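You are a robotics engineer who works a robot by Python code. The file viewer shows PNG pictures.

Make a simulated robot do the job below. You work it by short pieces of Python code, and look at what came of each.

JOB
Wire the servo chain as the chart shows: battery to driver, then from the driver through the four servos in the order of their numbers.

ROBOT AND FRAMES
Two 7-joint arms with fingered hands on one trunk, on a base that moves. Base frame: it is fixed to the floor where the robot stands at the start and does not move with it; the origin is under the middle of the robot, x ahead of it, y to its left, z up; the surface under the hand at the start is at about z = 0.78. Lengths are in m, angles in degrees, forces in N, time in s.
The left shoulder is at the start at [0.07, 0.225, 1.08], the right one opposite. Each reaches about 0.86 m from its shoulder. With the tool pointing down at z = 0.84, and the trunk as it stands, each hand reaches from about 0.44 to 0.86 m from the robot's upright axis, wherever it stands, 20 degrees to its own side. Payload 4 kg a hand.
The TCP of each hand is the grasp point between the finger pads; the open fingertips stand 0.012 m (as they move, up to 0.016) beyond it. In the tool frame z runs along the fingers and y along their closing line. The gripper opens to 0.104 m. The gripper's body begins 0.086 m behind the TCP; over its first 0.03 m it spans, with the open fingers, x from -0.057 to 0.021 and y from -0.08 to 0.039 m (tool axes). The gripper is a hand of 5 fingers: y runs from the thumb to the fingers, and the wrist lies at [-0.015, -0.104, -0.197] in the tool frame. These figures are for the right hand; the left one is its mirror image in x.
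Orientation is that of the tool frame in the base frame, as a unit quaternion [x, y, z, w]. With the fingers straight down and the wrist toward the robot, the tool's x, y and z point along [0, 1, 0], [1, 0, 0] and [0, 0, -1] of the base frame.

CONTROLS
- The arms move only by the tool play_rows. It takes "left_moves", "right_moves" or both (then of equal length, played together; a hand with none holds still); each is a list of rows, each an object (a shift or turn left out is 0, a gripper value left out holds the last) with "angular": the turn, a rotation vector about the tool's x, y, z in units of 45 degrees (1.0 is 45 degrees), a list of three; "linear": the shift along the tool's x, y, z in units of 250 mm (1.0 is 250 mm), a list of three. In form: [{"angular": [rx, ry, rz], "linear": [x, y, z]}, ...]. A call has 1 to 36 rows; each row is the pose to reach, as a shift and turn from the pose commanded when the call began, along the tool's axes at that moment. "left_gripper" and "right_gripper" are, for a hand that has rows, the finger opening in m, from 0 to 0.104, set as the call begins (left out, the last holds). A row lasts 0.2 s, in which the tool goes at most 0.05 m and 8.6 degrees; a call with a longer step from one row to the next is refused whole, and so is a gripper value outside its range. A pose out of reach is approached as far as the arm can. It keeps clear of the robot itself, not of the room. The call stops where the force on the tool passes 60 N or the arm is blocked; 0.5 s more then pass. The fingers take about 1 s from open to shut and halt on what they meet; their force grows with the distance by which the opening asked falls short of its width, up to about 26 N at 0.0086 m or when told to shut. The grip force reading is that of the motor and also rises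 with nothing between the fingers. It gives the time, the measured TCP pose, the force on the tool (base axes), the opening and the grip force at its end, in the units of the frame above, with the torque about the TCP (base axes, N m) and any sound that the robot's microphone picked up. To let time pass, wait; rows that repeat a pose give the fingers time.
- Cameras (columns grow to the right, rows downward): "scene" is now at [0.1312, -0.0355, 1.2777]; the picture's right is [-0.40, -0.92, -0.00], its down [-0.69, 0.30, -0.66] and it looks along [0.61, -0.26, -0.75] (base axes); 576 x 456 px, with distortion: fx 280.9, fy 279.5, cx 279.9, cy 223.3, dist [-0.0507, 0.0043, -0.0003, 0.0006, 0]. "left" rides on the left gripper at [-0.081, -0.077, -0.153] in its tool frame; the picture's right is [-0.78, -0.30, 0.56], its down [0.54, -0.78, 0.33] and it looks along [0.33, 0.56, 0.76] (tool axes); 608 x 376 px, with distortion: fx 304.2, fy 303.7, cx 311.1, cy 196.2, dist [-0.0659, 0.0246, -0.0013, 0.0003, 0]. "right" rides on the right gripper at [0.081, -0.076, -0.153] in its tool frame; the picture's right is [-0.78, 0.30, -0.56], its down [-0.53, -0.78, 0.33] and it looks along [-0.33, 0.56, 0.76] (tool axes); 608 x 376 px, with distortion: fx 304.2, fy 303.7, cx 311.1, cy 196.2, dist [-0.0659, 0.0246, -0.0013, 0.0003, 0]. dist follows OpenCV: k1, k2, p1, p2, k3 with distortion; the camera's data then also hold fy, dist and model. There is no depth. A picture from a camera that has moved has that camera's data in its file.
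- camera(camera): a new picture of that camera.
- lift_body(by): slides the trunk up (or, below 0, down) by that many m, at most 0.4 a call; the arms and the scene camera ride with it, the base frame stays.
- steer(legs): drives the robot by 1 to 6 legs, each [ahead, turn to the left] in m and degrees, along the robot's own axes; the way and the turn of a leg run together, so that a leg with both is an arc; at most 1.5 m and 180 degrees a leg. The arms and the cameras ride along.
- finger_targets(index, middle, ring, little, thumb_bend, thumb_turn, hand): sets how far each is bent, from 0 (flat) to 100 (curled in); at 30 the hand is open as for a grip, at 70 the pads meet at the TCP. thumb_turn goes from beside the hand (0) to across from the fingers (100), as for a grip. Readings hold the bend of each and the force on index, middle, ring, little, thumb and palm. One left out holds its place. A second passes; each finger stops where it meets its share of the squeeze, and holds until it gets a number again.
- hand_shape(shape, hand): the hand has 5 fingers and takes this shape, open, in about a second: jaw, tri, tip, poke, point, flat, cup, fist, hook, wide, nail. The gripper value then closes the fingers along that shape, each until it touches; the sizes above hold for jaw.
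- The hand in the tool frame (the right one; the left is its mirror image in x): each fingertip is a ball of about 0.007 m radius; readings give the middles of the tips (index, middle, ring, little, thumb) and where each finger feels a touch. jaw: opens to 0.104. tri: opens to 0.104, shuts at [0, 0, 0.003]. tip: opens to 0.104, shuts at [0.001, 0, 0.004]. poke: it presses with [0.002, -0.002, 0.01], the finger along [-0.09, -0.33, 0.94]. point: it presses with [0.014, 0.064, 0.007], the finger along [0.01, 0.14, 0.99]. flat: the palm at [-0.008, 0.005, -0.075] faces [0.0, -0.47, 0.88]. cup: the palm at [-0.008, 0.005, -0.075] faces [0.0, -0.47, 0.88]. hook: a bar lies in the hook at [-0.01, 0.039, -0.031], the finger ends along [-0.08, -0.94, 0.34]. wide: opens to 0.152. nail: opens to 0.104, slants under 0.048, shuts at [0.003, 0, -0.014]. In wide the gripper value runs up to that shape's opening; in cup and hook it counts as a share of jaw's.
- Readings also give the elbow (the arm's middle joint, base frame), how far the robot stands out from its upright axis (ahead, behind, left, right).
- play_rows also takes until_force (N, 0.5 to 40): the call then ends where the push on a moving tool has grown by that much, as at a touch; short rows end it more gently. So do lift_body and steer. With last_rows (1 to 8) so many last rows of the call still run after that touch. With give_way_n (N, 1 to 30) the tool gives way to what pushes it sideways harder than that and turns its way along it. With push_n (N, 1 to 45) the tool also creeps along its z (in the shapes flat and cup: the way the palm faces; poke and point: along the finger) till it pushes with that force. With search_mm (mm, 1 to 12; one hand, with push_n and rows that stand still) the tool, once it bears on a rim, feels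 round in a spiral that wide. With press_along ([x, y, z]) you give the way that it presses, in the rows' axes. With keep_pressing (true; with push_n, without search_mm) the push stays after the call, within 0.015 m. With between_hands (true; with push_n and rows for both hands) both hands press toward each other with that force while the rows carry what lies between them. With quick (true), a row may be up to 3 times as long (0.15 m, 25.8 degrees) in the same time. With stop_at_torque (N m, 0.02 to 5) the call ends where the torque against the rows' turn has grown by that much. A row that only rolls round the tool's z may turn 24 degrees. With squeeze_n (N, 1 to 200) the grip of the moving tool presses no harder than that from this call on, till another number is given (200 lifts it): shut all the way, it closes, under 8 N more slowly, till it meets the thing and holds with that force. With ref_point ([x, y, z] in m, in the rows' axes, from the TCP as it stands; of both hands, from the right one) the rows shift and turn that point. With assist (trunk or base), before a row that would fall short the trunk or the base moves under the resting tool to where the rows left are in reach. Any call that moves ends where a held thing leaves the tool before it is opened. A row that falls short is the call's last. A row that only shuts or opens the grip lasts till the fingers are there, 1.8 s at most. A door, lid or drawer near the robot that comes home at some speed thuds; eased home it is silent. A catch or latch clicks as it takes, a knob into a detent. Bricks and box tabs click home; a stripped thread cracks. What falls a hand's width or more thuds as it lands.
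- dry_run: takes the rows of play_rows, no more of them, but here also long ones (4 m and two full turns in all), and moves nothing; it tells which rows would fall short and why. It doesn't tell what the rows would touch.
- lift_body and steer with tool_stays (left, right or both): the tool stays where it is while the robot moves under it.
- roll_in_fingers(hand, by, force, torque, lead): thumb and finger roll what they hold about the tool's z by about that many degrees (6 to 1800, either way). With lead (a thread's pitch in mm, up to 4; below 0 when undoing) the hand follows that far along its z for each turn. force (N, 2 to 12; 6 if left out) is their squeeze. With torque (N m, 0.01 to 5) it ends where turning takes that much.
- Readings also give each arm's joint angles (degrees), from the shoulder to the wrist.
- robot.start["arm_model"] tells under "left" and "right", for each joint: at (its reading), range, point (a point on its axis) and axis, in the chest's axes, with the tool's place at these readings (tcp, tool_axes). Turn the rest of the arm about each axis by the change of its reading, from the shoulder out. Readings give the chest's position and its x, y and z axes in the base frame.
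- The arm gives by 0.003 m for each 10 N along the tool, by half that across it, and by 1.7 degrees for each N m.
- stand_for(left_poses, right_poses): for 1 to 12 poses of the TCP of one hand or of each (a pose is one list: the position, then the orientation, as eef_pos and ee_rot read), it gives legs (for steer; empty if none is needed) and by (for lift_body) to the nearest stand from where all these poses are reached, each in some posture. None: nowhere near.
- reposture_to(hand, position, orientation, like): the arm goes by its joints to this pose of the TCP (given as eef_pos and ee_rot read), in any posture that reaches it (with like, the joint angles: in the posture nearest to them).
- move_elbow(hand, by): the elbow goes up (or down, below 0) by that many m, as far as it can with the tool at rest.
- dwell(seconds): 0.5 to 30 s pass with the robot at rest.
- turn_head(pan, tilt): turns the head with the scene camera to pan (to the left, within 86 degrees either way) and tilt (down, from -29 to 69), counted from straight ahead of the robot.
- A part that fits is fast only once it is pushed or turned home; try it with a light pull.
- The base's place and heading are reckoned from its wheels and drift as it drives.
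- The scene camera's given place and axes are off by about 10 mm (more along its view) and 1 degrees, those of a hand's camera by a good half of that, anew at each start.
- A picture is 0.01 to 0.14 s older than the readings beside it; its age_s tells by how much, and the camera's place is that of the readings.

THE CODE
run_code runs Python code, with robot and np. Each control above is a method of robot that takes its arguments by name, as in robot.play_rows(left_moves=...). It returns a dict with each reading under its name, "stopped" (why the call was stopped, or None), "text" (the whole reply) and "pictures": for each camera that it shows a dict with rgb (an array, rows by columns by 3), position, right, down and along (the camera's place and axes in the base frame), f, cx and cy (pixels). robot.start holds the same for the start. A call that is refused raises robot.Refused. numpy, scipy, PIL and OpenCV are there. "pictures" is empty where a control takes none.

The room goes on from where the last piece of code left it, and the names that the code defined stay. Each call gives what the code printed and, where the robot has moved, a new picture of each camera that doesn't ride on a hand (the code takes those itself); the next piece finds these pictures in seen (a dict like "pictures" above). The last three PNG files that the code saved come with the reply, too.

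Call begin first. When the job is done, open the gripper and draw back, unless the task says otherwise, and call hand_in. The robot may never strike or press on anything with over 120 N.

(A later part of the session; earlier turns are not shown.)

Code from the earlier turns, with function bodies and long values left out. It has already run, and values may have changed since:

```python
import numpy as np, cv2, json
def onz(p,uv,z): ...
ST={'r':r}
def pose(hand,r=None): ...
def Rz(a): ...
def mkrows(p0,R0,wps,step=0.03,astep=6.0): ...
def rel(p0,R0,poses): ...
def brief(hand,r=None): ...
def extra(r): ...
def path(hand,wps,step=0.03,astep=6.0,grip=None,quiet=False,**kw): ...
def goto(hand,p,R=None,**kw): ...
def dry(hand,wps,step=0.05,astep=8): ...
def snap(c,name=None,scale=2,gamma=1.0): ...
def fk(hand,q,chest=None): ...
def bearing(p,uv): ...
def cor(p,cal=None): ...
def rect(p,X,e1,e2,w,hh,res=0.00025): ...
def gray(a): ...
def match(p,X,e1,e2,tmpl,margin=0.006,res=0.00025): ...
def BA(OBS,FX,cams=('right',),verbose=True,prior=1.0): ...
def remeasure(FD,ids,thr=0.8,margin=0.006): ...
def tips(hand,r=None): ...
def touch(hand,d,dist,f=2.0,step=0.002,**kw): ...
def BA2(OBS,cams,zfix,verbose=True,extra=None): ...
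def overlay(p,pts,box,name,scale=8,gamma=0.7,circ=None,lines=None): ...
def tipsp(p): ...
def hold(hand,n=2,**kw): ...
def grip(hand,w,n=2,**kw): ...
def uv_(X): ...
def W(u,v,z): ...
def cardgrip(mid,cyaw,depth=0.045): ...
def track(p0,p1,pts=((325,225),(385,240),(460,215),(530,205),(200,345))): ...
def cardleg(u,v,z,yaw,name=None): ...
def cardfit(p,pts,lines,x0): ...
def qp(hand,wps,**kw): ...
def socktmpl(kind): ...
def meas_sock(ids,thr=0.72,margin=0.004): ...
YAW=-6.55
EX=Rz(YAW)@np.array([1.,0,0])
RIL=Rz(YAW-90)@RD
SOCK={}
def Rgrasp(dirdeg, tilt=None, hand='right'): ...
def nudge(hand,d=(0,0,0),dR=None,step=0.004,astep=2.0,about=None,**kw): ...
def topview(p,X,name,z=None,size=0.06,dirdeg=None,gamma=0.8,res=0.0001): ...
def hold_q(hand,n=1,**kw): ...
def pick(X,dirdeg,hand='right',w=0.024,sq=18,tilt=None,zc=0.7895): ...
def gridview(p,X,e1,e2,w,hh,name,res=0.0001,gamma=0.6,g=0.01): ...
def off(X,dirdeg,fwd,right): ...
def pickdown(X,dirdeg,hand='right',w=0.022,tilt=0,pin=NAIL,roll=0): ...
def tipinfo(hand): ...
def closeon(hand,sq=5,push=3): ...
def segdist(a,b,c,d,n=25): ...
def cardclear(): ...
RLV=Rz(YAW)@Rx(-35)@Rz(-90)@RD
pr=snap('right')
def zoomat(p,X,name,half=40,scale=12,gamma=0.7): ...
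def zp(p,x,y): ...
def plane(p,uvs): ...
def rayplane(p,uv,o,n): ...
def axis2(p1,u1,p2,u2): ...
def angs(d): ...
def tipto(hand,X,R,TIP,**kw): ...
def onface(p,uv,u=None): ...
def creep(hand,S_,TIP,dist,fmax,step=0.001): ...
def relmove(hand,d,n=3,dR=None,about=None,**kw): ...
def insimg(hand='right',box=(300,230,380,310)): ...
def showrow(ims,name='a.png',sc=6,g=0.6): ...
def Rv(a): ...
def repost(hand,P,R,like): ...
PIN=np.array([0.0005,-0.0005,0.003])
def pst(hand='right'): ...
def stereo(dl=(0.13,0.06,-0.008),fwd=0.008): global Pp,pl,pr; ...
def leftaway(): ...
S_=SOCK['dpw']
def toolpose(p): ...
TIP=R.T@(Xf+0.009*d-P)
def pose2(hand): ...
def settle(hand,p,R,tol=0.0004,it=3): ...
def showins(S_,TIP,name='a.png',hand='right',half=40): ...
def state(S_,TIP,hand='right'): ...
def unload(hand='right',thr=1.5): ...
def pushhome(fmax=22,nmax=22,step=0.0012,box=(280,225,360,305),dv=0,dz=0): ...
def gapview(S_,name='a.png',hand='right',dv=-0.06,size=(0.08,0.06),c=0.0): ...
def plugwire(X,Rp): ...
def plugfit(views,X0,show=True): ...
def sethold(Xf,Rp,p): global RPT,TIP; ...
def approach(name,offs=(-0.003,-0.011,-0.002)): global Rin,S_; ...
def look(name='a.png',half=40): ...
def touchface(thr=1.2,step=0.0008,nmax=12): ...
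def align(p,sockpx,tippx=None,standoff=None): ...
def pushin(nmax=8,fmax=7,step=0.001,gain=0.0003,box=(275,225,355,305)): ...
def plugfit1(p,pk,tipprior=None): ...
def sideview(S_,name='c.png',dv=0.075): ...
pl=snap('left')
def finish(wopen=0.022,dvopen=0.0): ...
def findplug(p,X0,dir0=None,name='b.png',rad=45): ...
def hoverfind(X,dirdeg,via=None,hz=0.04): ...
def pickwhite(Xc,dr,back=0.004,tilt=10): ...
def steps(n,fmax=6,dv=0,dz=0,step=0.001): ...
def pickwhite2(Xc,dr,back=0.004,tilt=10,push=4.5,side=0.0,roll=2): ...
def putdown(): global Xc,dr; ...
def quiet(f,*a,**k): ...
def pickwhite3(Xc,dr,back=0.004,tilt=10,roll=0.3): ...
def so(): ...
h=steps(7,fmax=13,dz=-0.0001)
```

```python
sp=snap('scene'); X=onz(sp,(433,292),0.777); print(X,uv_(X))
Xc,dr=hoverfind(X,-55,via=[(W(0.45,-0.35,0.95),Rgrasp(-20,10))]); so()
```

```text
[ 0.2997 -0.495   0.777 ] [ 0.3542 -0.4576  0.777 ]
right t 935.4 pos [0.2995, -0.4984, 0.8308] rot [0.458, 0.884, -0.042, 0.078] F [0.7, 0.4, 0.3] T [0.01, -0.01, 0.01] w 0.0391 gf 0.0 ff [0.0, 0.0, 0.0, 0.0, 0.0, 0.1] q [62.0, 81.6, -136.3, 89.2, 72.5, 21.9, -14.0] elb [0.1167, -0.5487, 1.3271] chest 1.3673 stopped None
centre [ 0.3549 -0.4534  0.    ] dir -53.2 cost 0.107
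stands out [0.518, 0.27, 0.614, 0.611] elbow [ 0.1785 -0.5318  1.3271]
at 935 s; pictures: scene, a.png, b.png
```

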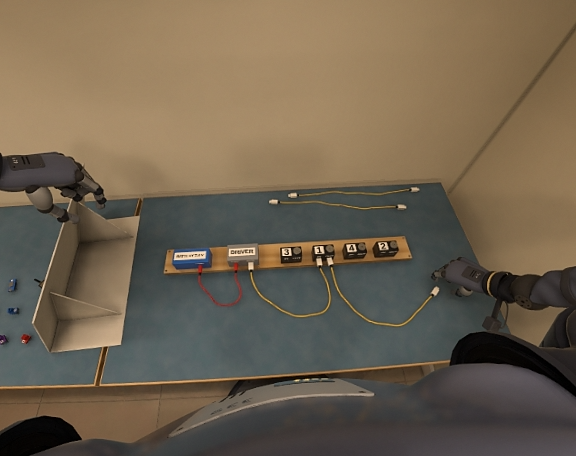

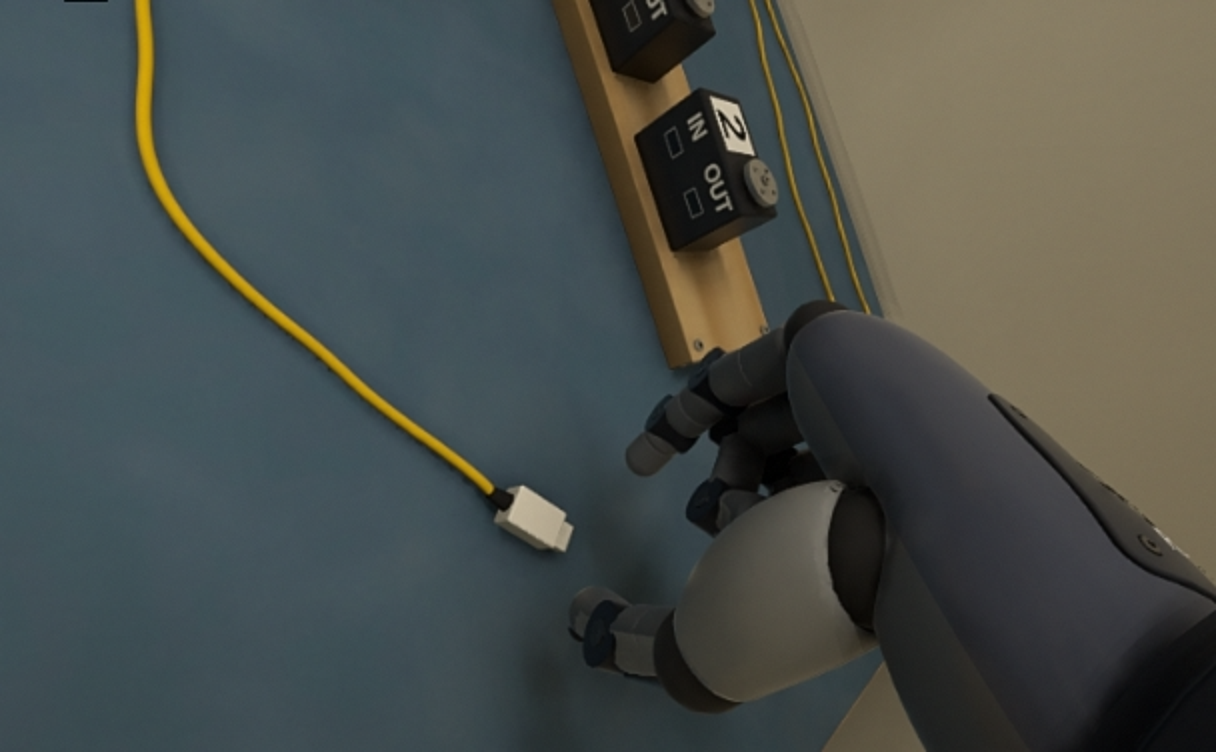

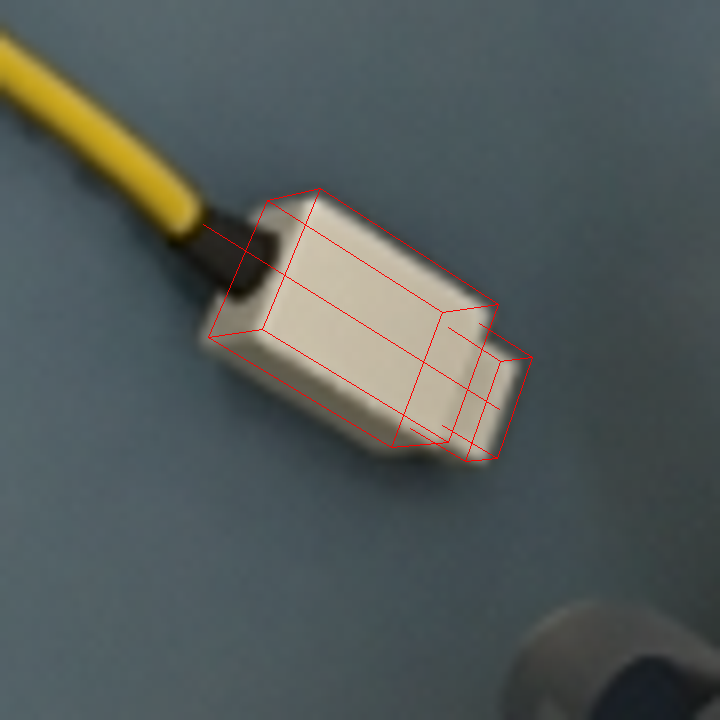

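```python
ok=pickwhite3(off(Xc,dr,-0.0003,0.0006),dr); print(ok)
```

```text
touch at [[0.31286168674650616, -0.47754921895072966, 0.7878467782779826], [0.2842800420291985, -0.49928327099935316, 0.7887904767474759]] [0.0, 0.0, 0.1, 0.0, 0.3, 0.0] True
w 0.0226 gf 0.1 ff [0.1, 0.1, 0.0, 0.0, 2.4, 0.0] tips [-0.0002, 0.0177, 0.0039] [0.0005, -0.0188, 0.0035] z [0.789  0.7891] F [0.2, -0.4, 2.9]
w 0.008 gf 5.5 ff [7.6, 0.0, 0.0, 0.0, 8.1, 0.1] tips [0.0015, 0.0109, 0.0036] [-0.0017, -0.0132, 0.0033] z [0.7892 0.79  ] F [-1.5, -0.9, 1.7]
w 0.006 gf 2.7 ff [3.7, 0.1, 0.1, 0.0, 3.7, 0.0] tips [0.0004, 0.012, 0.0048] [-0.001, -0.0129, 0.0044] z [0.7923 0.7928] F [-0.6, -0.6, -0.9]
w 0.0079 gf 9.1 ff [9.0, 0.1, 0.0, 0.1, 9.0, 0.0] tips [0.0012, 0.0103, 0.0041] [0.0003, -0.0129, 0.0032] z [0.7996 0.8005] F [-0.4, -0.1, 0.2]
True
at 953 s; pictures: scene, c.png
```

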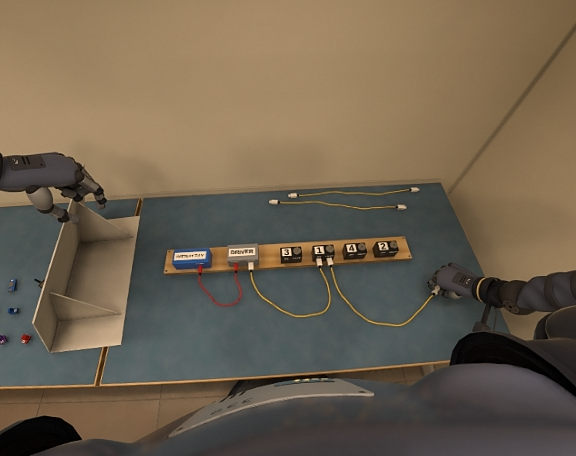

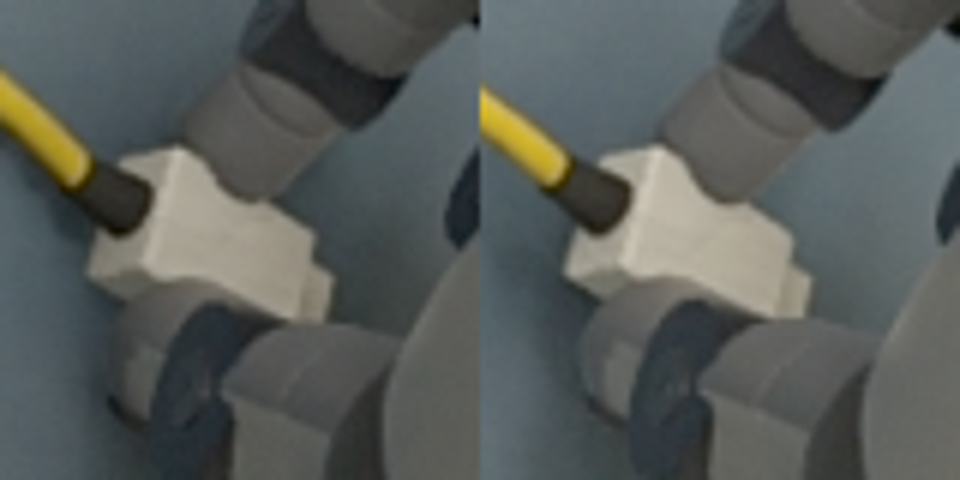

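```python
def closelift():
    hold_q('right',8,right_gripper=0.0,squeeze_n=6); tipinfo('right')
    for k in range(5): relmove('right',[0,0,0.0008],n=3)
    tipinfo('right')
    if ST['r']['right_grip_force']<4.6: return False
    nudge('right',[0,0,0.006],step=0.002)
    for sq in (9,12,16,20):
        hold_q('right',4,right_gripper=0.0,squeeze_n=sq)
        if ST['r']['right_finger forces'][0]<0.7*sq: tipinfo('right'); return False
    tipinfo('right'); return True
def regrip(tries=3,push=0):
    for k in range(tries):
        quiet(nudge,'right',[0,0,-0.014],step=0.0012,until_force=1.0); hold_q('right',2); tipinfo('right')
        hold_q('right',5,right_gripper=0.022); tipinfo('right')
        if push:
            P,R=pose('right'); down=[float(x) for x in R.T@np.array([0,0,-1.])]
            hold_q('right',4,push_n=push,press_along=down); tipinfo('right')
        if closelift(): break
    showrow([insimg(box=(275,225,355,305))],'c.png')
regrip(2)
```

```text
w 0.0085 gf 8.7 ff [9.5, 0.0, 0.0, 0.0, 9.9, 0.1] tips [0.0009, 0.0104, 0.0044] [-0.0011, -0.0128, 0.0031] z [0.7891 0.7906] F [0.9, -0.2, 1.1]
w 0.0232 gf 0.1 ff [0.1, 0.1, 0.0, 0.0, 0.1, 0.0] tips [0.0004, 0.0179, 0.0039] [0.0003, -0.0195, 0.0033] z [0.7896 0.79  ] F [-0.2, -0.3, -0.5]
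w 0.0082 gf 5.8 ff [7.3, 0.0, 0.1, 0.0, 5.7, 0.0] tips [0.0012, 0.0097, 0.0033] [0.0001, -0.0144, 0.0036] z [0.7903 0.79  ] F [1.0, -0.3, 1.6]
w 0.0081 gf 6.4 ff [5.9, 0.1, 0.0, 0.1, 5.9, 0.0] tips [0.0012, 0.0097, 0.0033] [0.0001, -0.0144, 0.0036] z [0.7924 0.7921] F [-0.4, -0.1, -0.4]
w 0.0058 gf 20.4 ff [19.4, 0.0, 0.0, 0.1, 19.4, 0.0] tips [0.0007, 0.0097, 0.005] [0.0036, -0.0121, 0.0034] z [0.7958 0.7968] F [0.4, 0.4, -0.2]
at 969 s; pictures: scene, c.png
```

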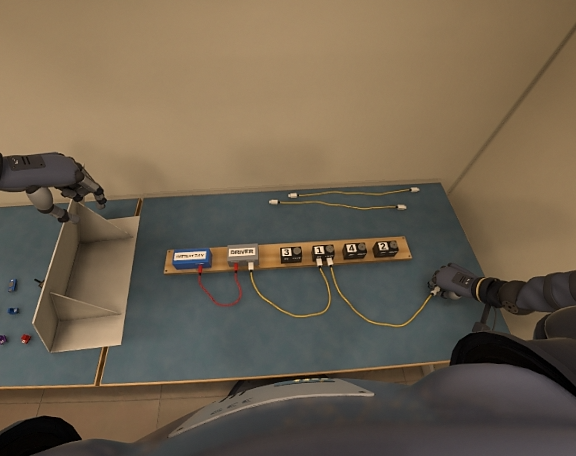

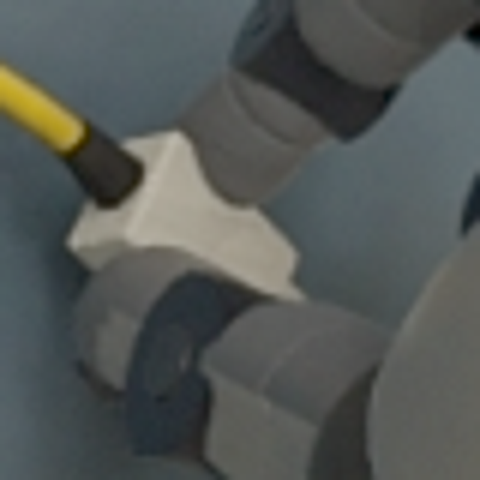

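```python
hold_q('right',3,right_gripper=0.0,squeeze_n=8)
putdown()
def pick4(Xc,dr,back=0.004,tilt=10,roll=0.3,up=0.0):
    pickdown(off(Xc,dr,-back,0),dr,tilt=tilt,w=0.022,pin=PIN,roll=roll)
    r=hold_q('right',3); print('rest force',r['right_mean force'],r['right_finger forces'])
    ims=[insimg(box=(275,225,355,305))]
    ok=closelift(); ims.append(insimg(box=(275,225,355,305))); showrow(ims,'c.png'); return ok
print(pick4(off(Xc,dr,-0.0003,0.0006),dr))
```

```text
centre [ 0.3552 -0.4529  0.    ] dir -51.7 cost 0.072
touch at [[0.31305072059074945, -0.4784609999190179, 0.7892302357179063], [0.28345783831773175, -0.5005317341867448, 0.790196676434508]] [0.2, 0.1, 0.0, 0.1, 0.0, 0.0] True
rest force [0.08, -0.16, 0.36] [0.1, 0.0, 0.0, 0.1, 0.0, 0.1]
w 0.0104 gf 6.2 ff [5.5, 0.1, 0.0, 0.0, 5.4, 0.0] tips [0.0007, 0.0111, 0.004] [0.0005, -0.0136, 0.0027] z [0.7894 0.7906] F [-0.4, 0.6, 0.1]
w 0.0108 gf 6.0 ff [5.5, 0.0, 0.1, 0.1, 5.7, 0.1] tips [0.0007, 0.0111, 0.004] [0.0012, -0.0127, 0.0017] z [0.7926 0.7947] F [-0.3, -0.9, -0.7]
w 0.0072 gf 19.7 ff [18.3, 0.0, 0.0, 0.0, 18.2, 0.0] tips [0.0012, 0.0108, 0.0038] [0.0008, -0.012, 0.0023] z [0.7999 0.8013] F [0.0, 0.8, 0.0]
True
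at 994 s; pictures: scene, b.png, c.png
```

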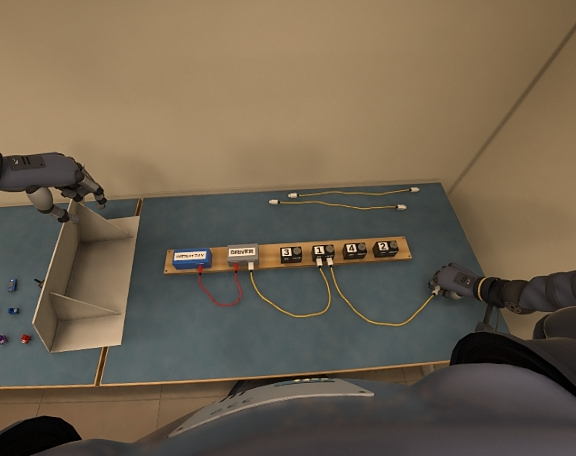

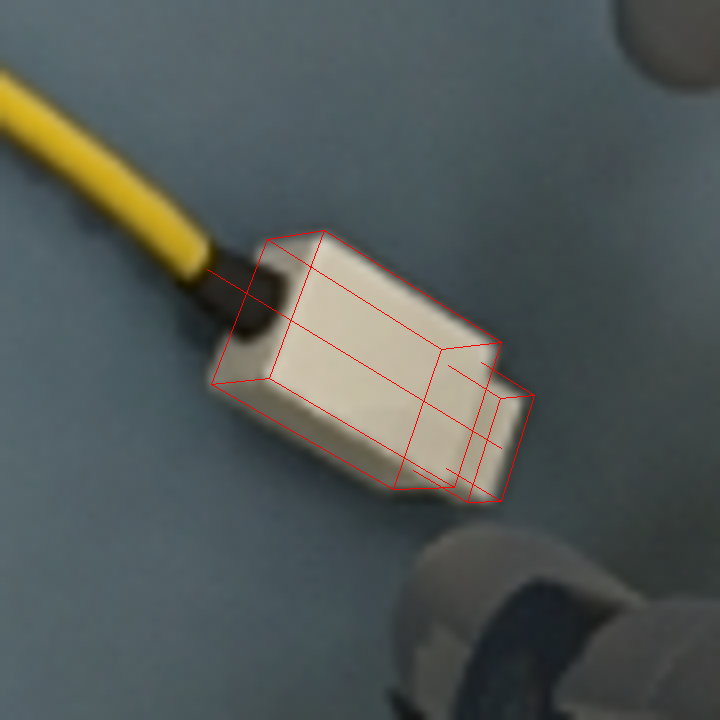

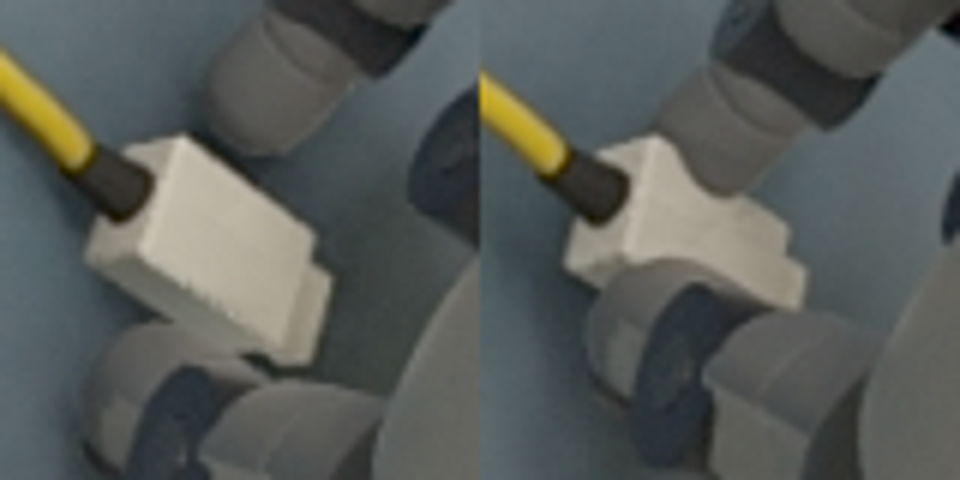

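```python
qp('right',[(W(0.355,-0.44,0.86),None),(W(0.36,-0.36,0.885),Rgrasp(-25,9)),(W(0.365,-0.27,0.885),Rgrasp(YAW,8))],step=0.012); brief('right')
Pp=tips('right')[[0,4]].mean(0)
dry('left',[(W(0.47,0.0,1.05),RIL),(Pp+W(0.125,0.06,-0.015),RLV)]);
```

```text
right t 998.3 pos [0.3311, -0.3088, 0.8832] rot [0.056, 0.996, -0.007, 0.07] F [0.2, -1.0, -0.7] T [-0.01, 0.02, 0.0] w 0.0072 gf 20.2 ff [18.2, 0.0, 0.0, 0.1, 18.3, 0.1] q [68.0, 74.8, -124.0, 105.7, -49.3, 16.8, 76.2] elb [0.1642, -0.5394, 1.3248] chest 1.3712 stopped None
left hand would fall short: row 14 (row 14: the arm would meet the robot's body; short by 0.026 m and 3.0 degrees; the last pose is in reach with the trunk moved by -0.15 m; with assist the robot looks for a place from which the rows are in reach)
left fingertips at the last pose, as now bent (base frame): [[0.458, -0.284, 0.874], [0.473, -0.235, 0.901], [0.49, -0.229, 0.907], [0.502, -0.226, 0.911], [0.463, -0.247, 0.849]]
at 998 s; pictures: scene
```

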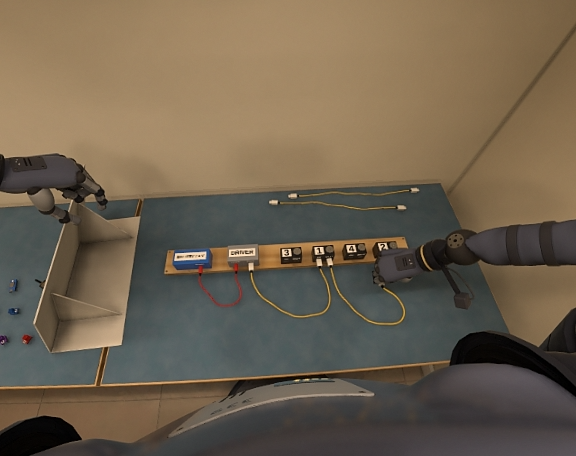

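```python
qp('right',[(W(0.365,-0.245,0.895),Rgrasp(YAW,8))],step=0.012); brief('right')
Pp=tips('right')[[0,4]].mean(0)
r=dry('left',[(W(0.47,0.0,1.05),RIL),(Pp+W(0.125,0.075,-0.015),RLV)])
if 'every row' in r['text']: stereo(dl=(0.125,0.075,-0.015),fwd=0.005)
```

```text
right t 999.2 pos [0.3347, -0.2851, 0.8953] rot [0.057, 0.996, -0.001, 0.07] F [-1.1, -0.6, -0.2] T [-0.02, 0.04, 0.0] w 0.0072 gf 19.9 ff [18.3, 0.0, 0.0, 0.0, 18.1, 0.0] q [71.1, 73.5, -125.8, 109.3, -59.1, 14.9, 88.4] elb [0.1657, -0.5363, 1.324] chest 1.3716 stopped None
every row is in reach
left fingertips at the last pose, as now bent (base frame): [[0.464, -0.245, 0.886], [0.479, -0.196, 0.913], [0.496, -0.19, 0.919], [0.508, -0.187, 0.923], [0.468, -0.208, 0.861]]
card clear 0.261 0.26
at 1005 s; pictures: scene, a.png, b.png, c.png
```

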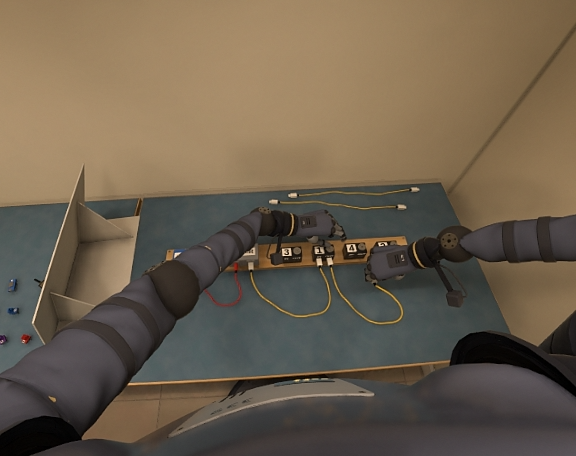

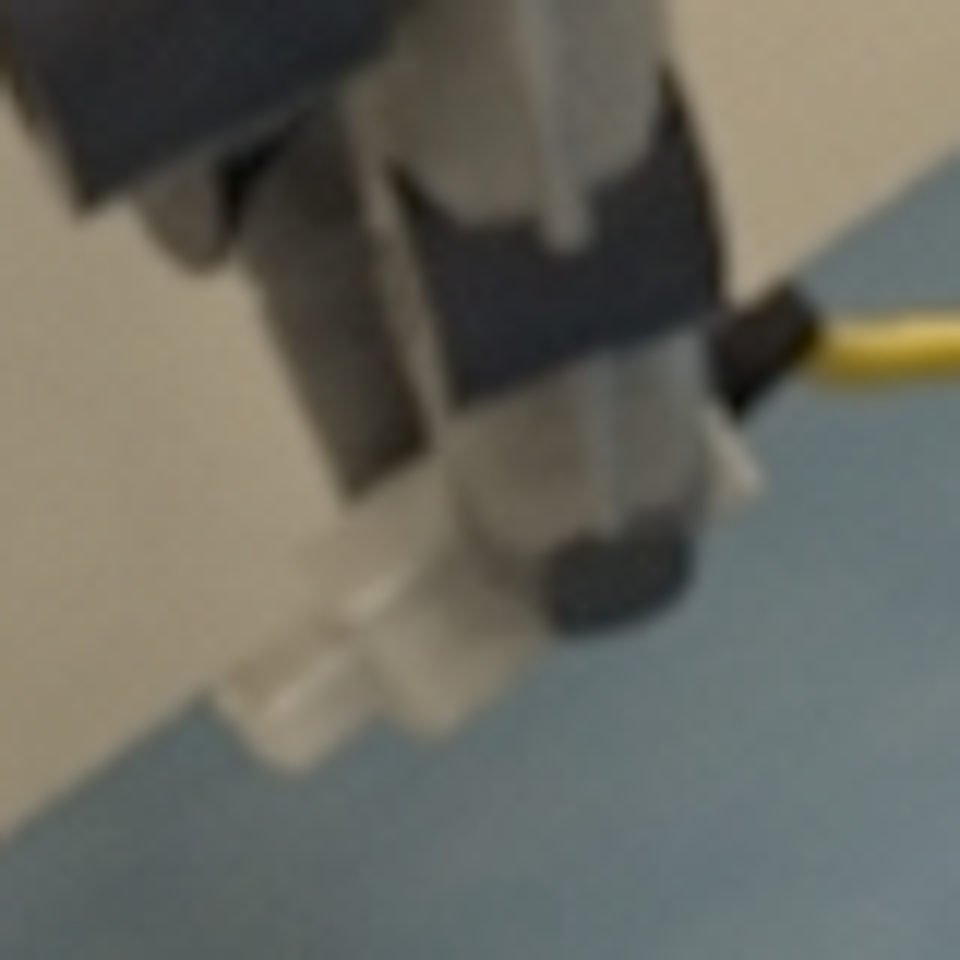

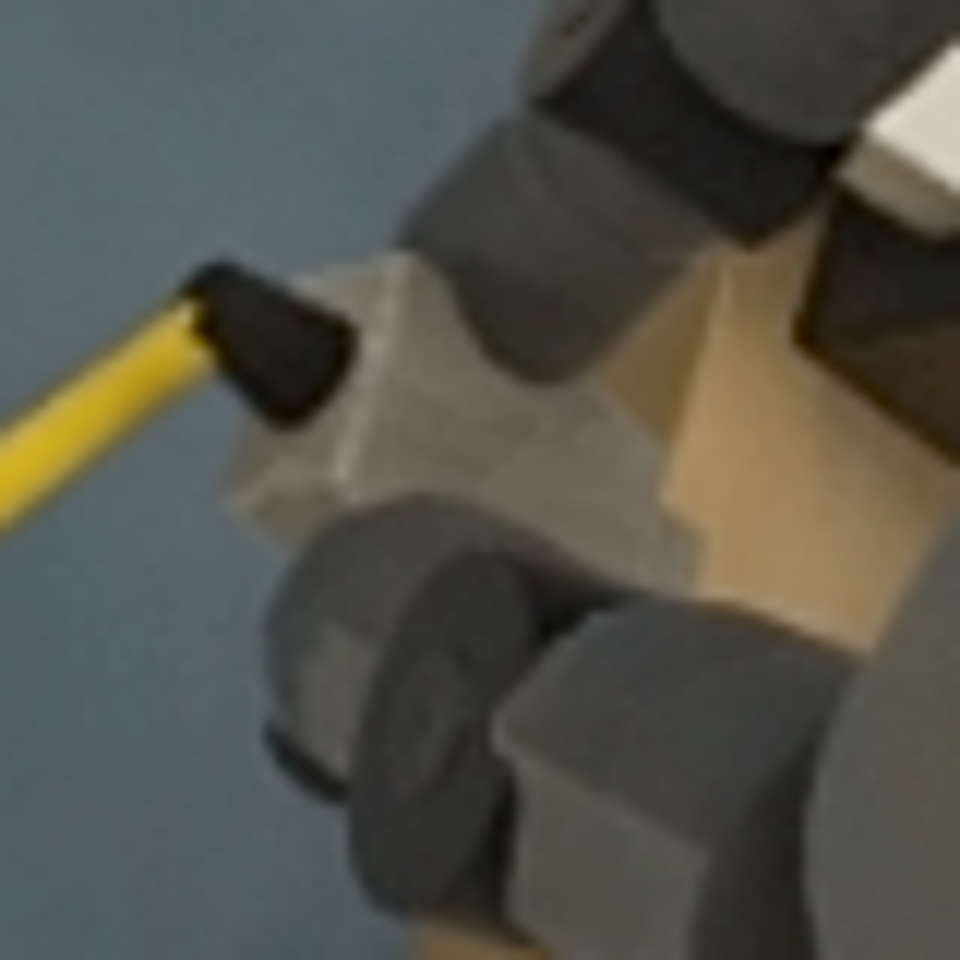

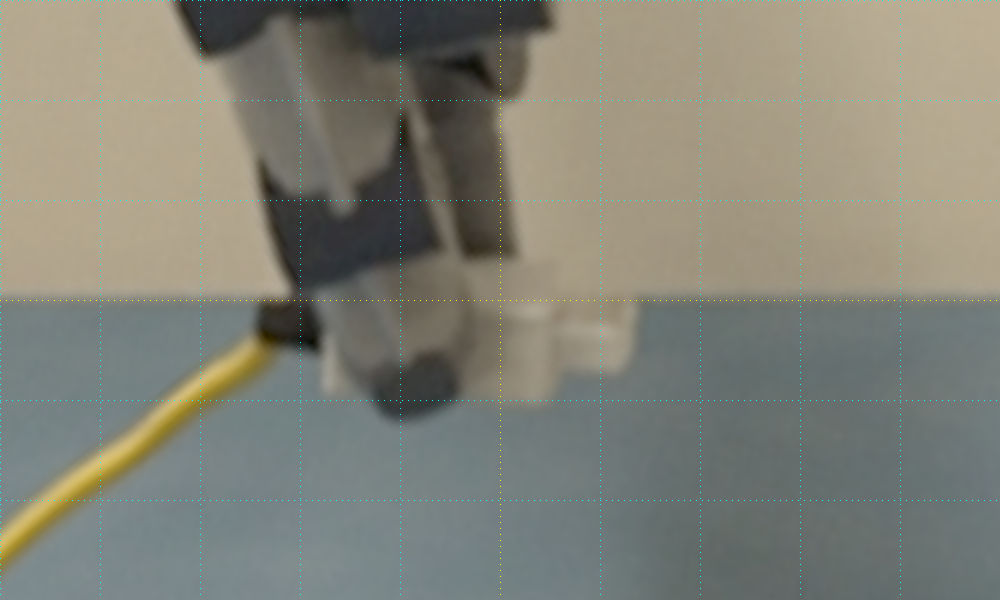

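```python
Xf,Rp=plugfit([(pr,dict(rtl=(405,252), rtr=(340,482), rbr=(222,500), rbl=(288,277), ftl=(670,442), Ttl=(708,537), relief=(198,295))),(pl,dict(ftr=(283,570), ftl=(352,625), fbl=(432,745), Ttr=(210,688), Ttl=(258,718), Tbl=(295,780), rbl=(765,490), relief=(810,310)))],Pp+0.015*EX)
sethold(Xf,Rp,pr); leftaway()
Rin=Rz(YAW)@RPT.T; S_=SOCK['in2']
dry('right',[(S_+W(-0.03,-0.011,0.02)-Rin@TIP,Rin),(S_+W(-0.003,-0.011,-0.002)-Rin@TIP,Rin),(S_+W(0.015,0,0)-Rin@TIP,Rin)],step=0.01)
print([ (j['range']) for j in robot.start['arm_model']['right']['joints']] if 'joints' in robot.start['arm_model']['right'] else robot.start['arm_model']['right'])
```

```text
front [ 0.3793 -0.2447  0.8881] yaw,pitch(up),roll [-0.5 -2.2 -5.1] off [ 0.4 -0.   0.7] rms px 0.54
TIP [-0.0196  0.0001  0.0105]
every row is in reach
right fingertips at the last pose, as now bent (base frame): [[0.422, -0.356, 0.825], [0.419, -0.373, 0.887], [0.433, -0.378, 0.896], [0.444, -0.381, 0.904], [0.421, -0.378, 0.825]]
{'at': [47.6, 101.05, -2.44, 110.49, 103.12, -93.89, 19.71], 'range': [[-66.0, 170.0], [-23.0, 147.0], [-147.0, 147.0], [2.0, 144.0], [-164.0, 164.0], [-115.0, 115.0], [-172.0, 172.0]], 'point': [[0.0698, -0.1548, 0.0001], [0.0698, -0.2248, 0.0001], [0.0558, -0.322, 0.0129], [0.0372, -0.5488, 0.057], [0.1099, -0.5339, 0.1259], [0.2594, -0.4631, 0.2565], [0.2925, -0.4631, 0.2125]], 'axis': [[0.0, -1.0, 0.0002], [-0.6742, -0.0001, -0.7385], [-0.1416, -0.9814, 0.1294], [-0.6955, 0.1917, 0.6925], [0.7095, 0.336, 0.6195], [0.2688, -0.9416, 0.2028], [0.6019, -0.0002, -0.7986]], 'slides': [False, False, False, False, False, False, False], 'tcp': [0.3639, -0.4481, 0.0592], 'tool_axes': [[0.0005, 1.0, 0.0001], [1.0, -0.0005, 0.0001], [0.0001, 0.0001, -1.0]]}
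at 1010 s; pictures: scene, a.png
```

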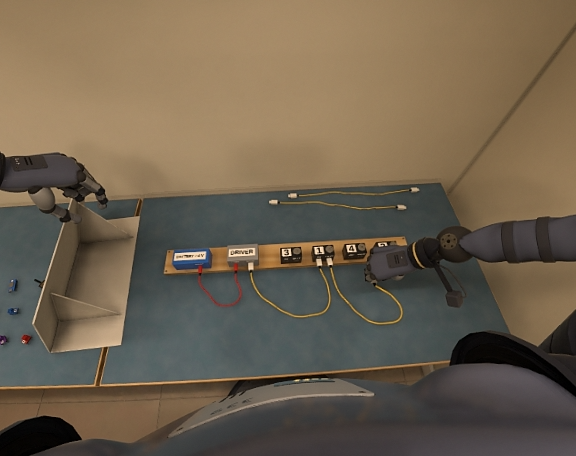

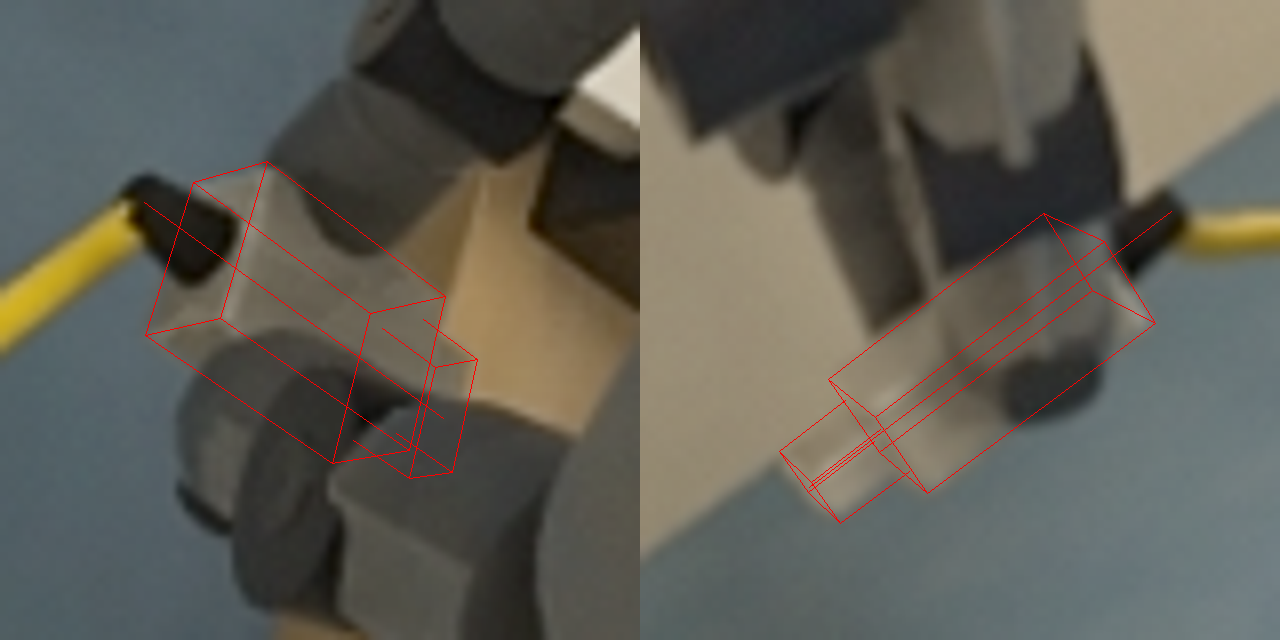

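```python
p=approach('in2'); so()
```

```text
right t 1018.0 pos [0.4036, -0.3739, 0.823] rot [0.054, 0.993, 0.041, 0.092] F [0.0, -0.6, -0.6] T [0.0, 0.0, 0.03] w 0.0078 gf 19.6 ff [19.5, 0.0, 0.0, 0.1, 19.4, 0.0] q [45.4, 64.7, -98.4, 72.4, -22.5, 38.3, 44.2] elb [0.1804, -0.5149, 1.2558] chest 1.369 stopped None
tip-socket (mm) [ -3.  -12.   -1.6]
stands out [0.521, 0.27, 0.615, 0.579] elbow [ 0.238  -0.491   1.2558]
at 1018 s; pictures: scene, a.png
```

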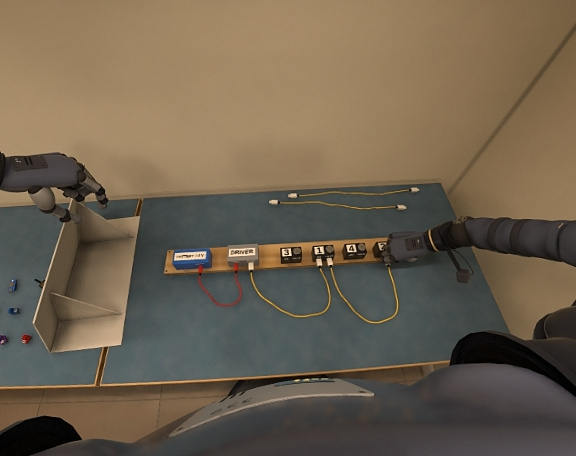

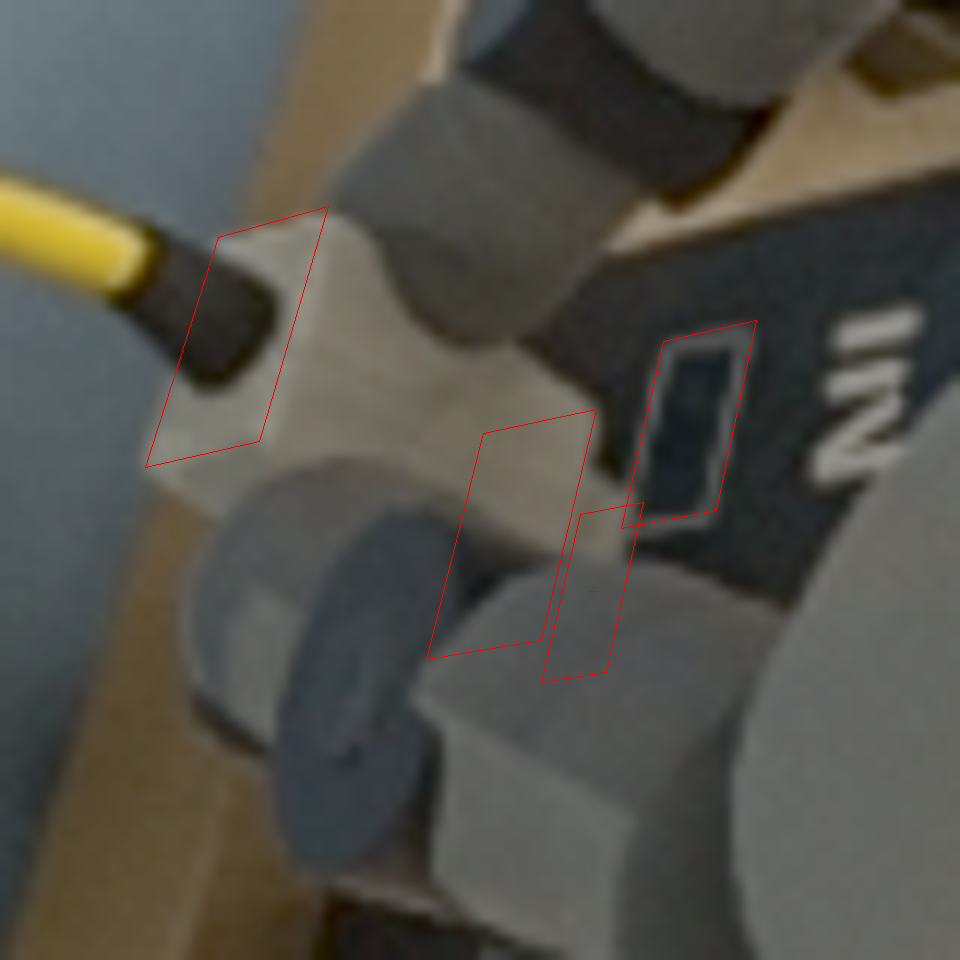

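```python
dl=align(p,(688,432),tippx=(593,587))
relmove('right',W(0,dl[1]/2,dl[2])); relmove('right',W(0,dl[1]/2,0)); hold_q('right',3); state(S_,TIP); p=look()
```

```text
offset mm [ 3.  11.2  1.7]
tip-sock [-2.8 -0.9 -1.1] F [-0.  -0.1 -0.2] ff [19.3, 0.1, 0.0, 0.1, 19.4, 0.1] w 0.0078
tip-socket (mm) [-2.8 -0.9 -1.1]
at 1020 s; pictures: scene, a.png
```

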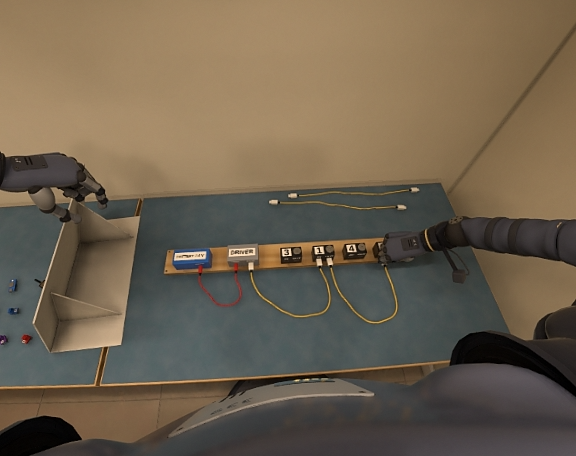

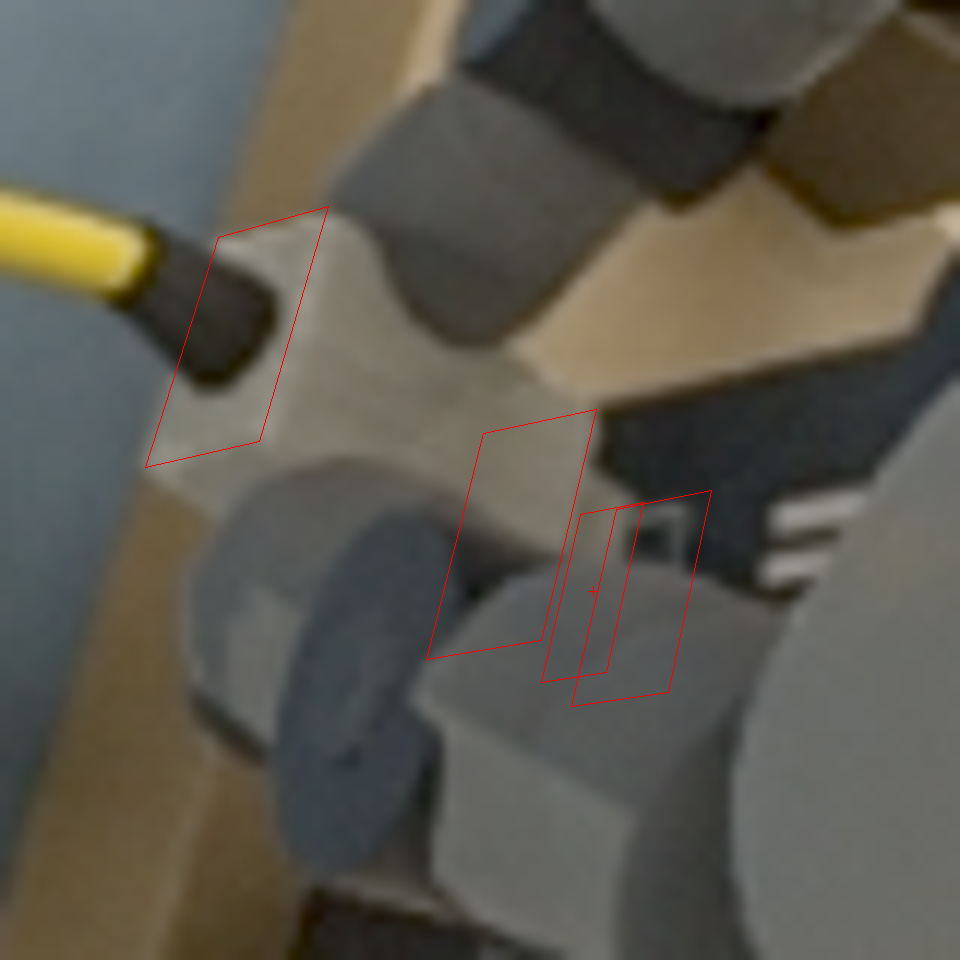

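```python
steps(8,fmax=3); p=look()
```

```text
tip-sock [-1.3 -2.1 -0. ] F [-0.1 -0.2 -0.3] ff [19.4, 0.0, 0.0, 0.0, 19.4, 0.1] w 0.0078
tip-sock [-1.5 -0.3  0.3] F [-0.6 -0.3  0.2] ff [19.3, 0.0, 0.0, 0.0, 19.4, 0.0] w 0.0078
tip-sock [ 0.6 -0.6 -0.2] F [-1.2  0.4 -0.1] ff [19.4, 0.0, 0.0, 0.0, 19.4, 0.1] w 0.0078
tip-sock [-0.6  0.  -0.2] F [-1.6  0.2  0.2] ff [19.6, 0.0, 0.0, 0.0, 19.7, 0.1] w 0.0072
tip-sock [-0.1 -0.  -0.1] F [-2.  -0.2  0.4] ff [19.7, 0.1, 0.1, 0.1, 19.7, 0.1] w 0.0072
tip-sock [ 3.5 -1.4  1. ] F [-3.8  0.5  0.2] ff [19.9, 0.1, 0.1, 0.0, 19.9, 0.1] w 0.0072
tip-socket (mm) [ 3.5 -1.4  1. ]
at 1026 s; pictures: scene, a.png
```

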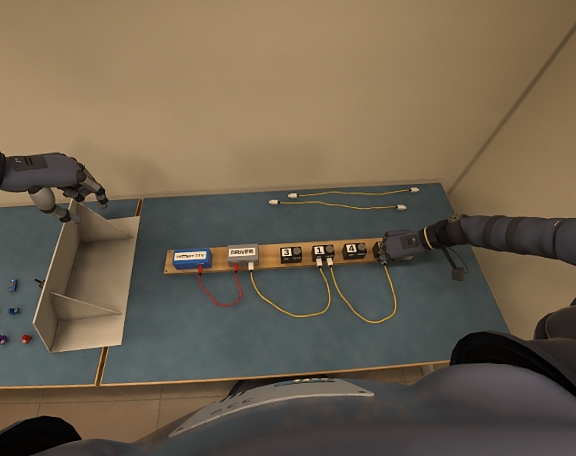

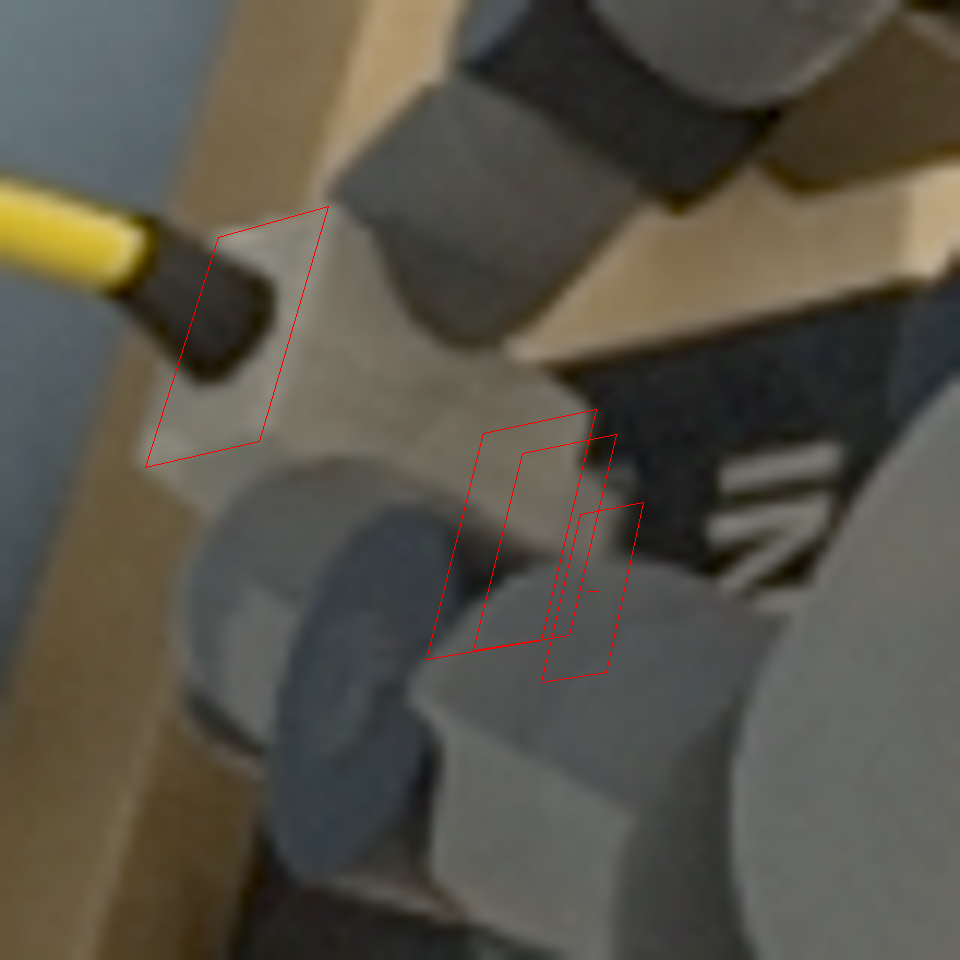

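```python
hold_q('right',4,right_gripper=0.0,squeeze_n=24)
h=steps(5,fmax=7,dz=-0.0001); ims=[insimg(box=(275,225,355,305))]
if not h and abs(uv_(ST['r']['right_mean force'])[1:]).max()<2.5: h=steps(7,fmax=13,dz=-0.0001)
print(h); p=look()
```

```text
tip-sock [ 1.1 -0.1 -0.4] F [-4.4 -0.1  0.9] ff [22.6, 0.0, 0.0, 0.0, 22.5, 0.0] w 0.0069
tip-sock [ 1.4 -0.  -0.1] F [-5.4  0.   1.1] ff [22.9, 0.0, 0.0, 0.0, 22.7, 0.1] w 0.0069
tip-sock [ 2.3  0.  -0.7] F [-8.1  0.2  1.4] ff [23.3, 0.1, 0.0, 0.0, 22.9, 0.0] w 0.0069
tip-sock [ 2.3  0.  -0.8] F [-7.9  0.5  1.8] ff [23.4, 0.0, 0.0, 0.0, 22.9, 0.0] w 0.0069
tip-sock [ 2.7  0.8 -0.1] F [-10.    1.2   1.9] ff [24.0, 0.0, 0.0, 0.0, 22.9, 0.1] w 0.0069
tip-sock [ 2.8  0.5 -0.5] F [-11.3   1.2   1.7] ff [25.2, 0.0, 0.1, 0.0, 24.0, 0.0] w 0.0068
['heard: snap']
tip-sock [ 7.1 -0.9 -0.3] F [-7.2  0.4  1.3] ff [24.5, 0.0, 0.0, 0.0, 24.4, 0.0] w 0.0071
True
tip-socket (mm) [ 7.1 -0.9 -0.3]
at 1033 s; pictures: scene, a.png
```

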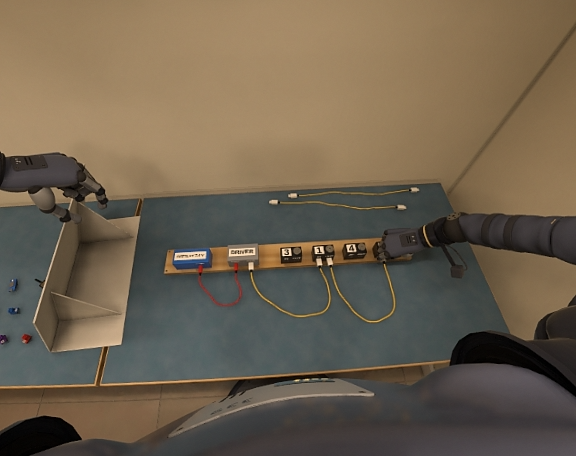

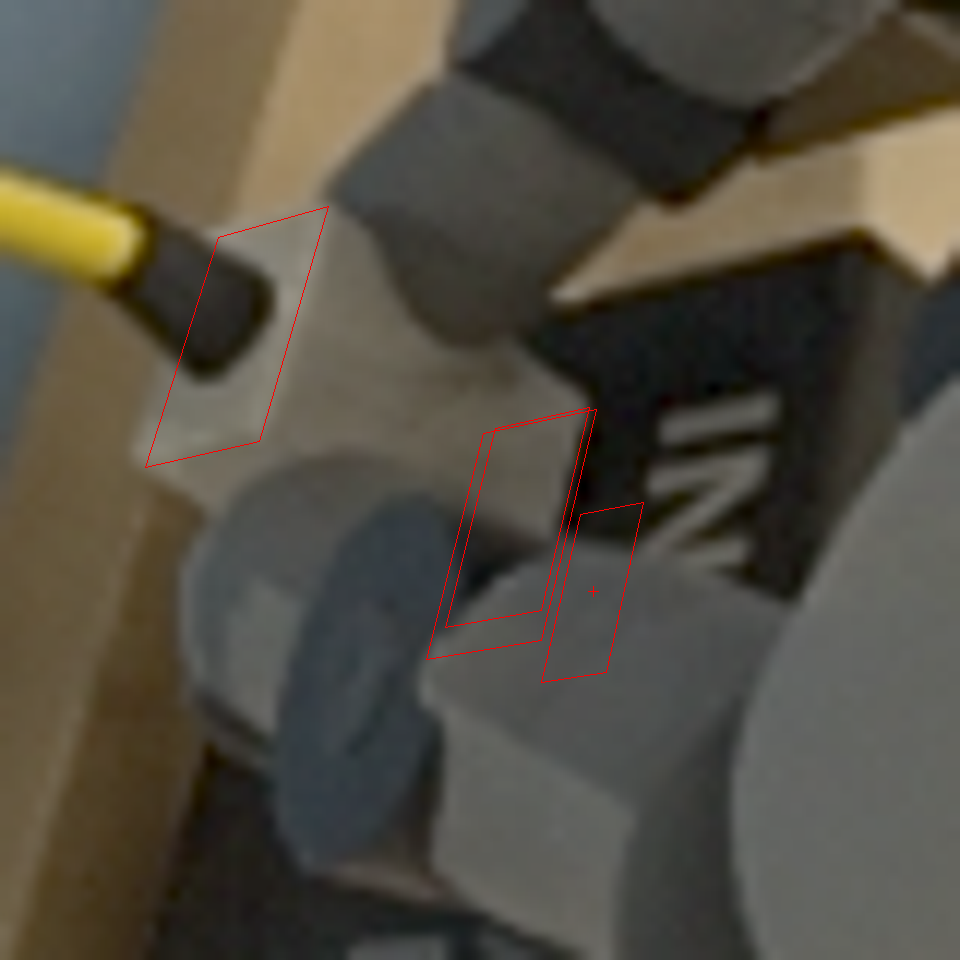

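```python
finish(wopen=0.020,dvopen=0.0)
p,_=gapview(S_,c=-0.012,size=(0.10,0.07)); brief('right'); so()
```

```text
pressed [-12.6   0.3   3.1]
unloaded 8 [ 0.4 -0.1  0.7] [23.7, 0.0, 0.1, 0.0, 24.0, 0.0]
pull [ 2.7 -0.8  0.9] [23.0, 0.0, 0.0, 0.0, 24.2, 0.0]
w 0.0229 gf 0.1 ff [0.0, 0.0, 0.0, 0.0, 0.1, 0.0] tips [-0.0003, 0.018, 0.0041] [0.0001, -0.0179, 0.0024] z [0.822  0.8202] F [-0.5, 0.3, 0.2]
right t 1050.1 pos [0.5142, -0.4382, 0.8768] rot [0.433, 0.901, 0.001, 0.0] F [0.4, -0.3, -0.6] T [-0.01, -0.02, -0.01] w 0.0229 gf 0.1 ff [0.0, 0.1, 0.0, 0.0, 0.0, 0.1] q [65.1, 62.4, -112.2, 66.5, -23.5, 24.2, 94.3] elb [0.2181, -0.5062, 1.2909] chest 1.3706 stopped None
stands out [0.572, 0.27, 0.615, 0.578] elbow [ 0.2744 -0.478   1.2909]
at 1050 s; pictures: scene, a.png
```

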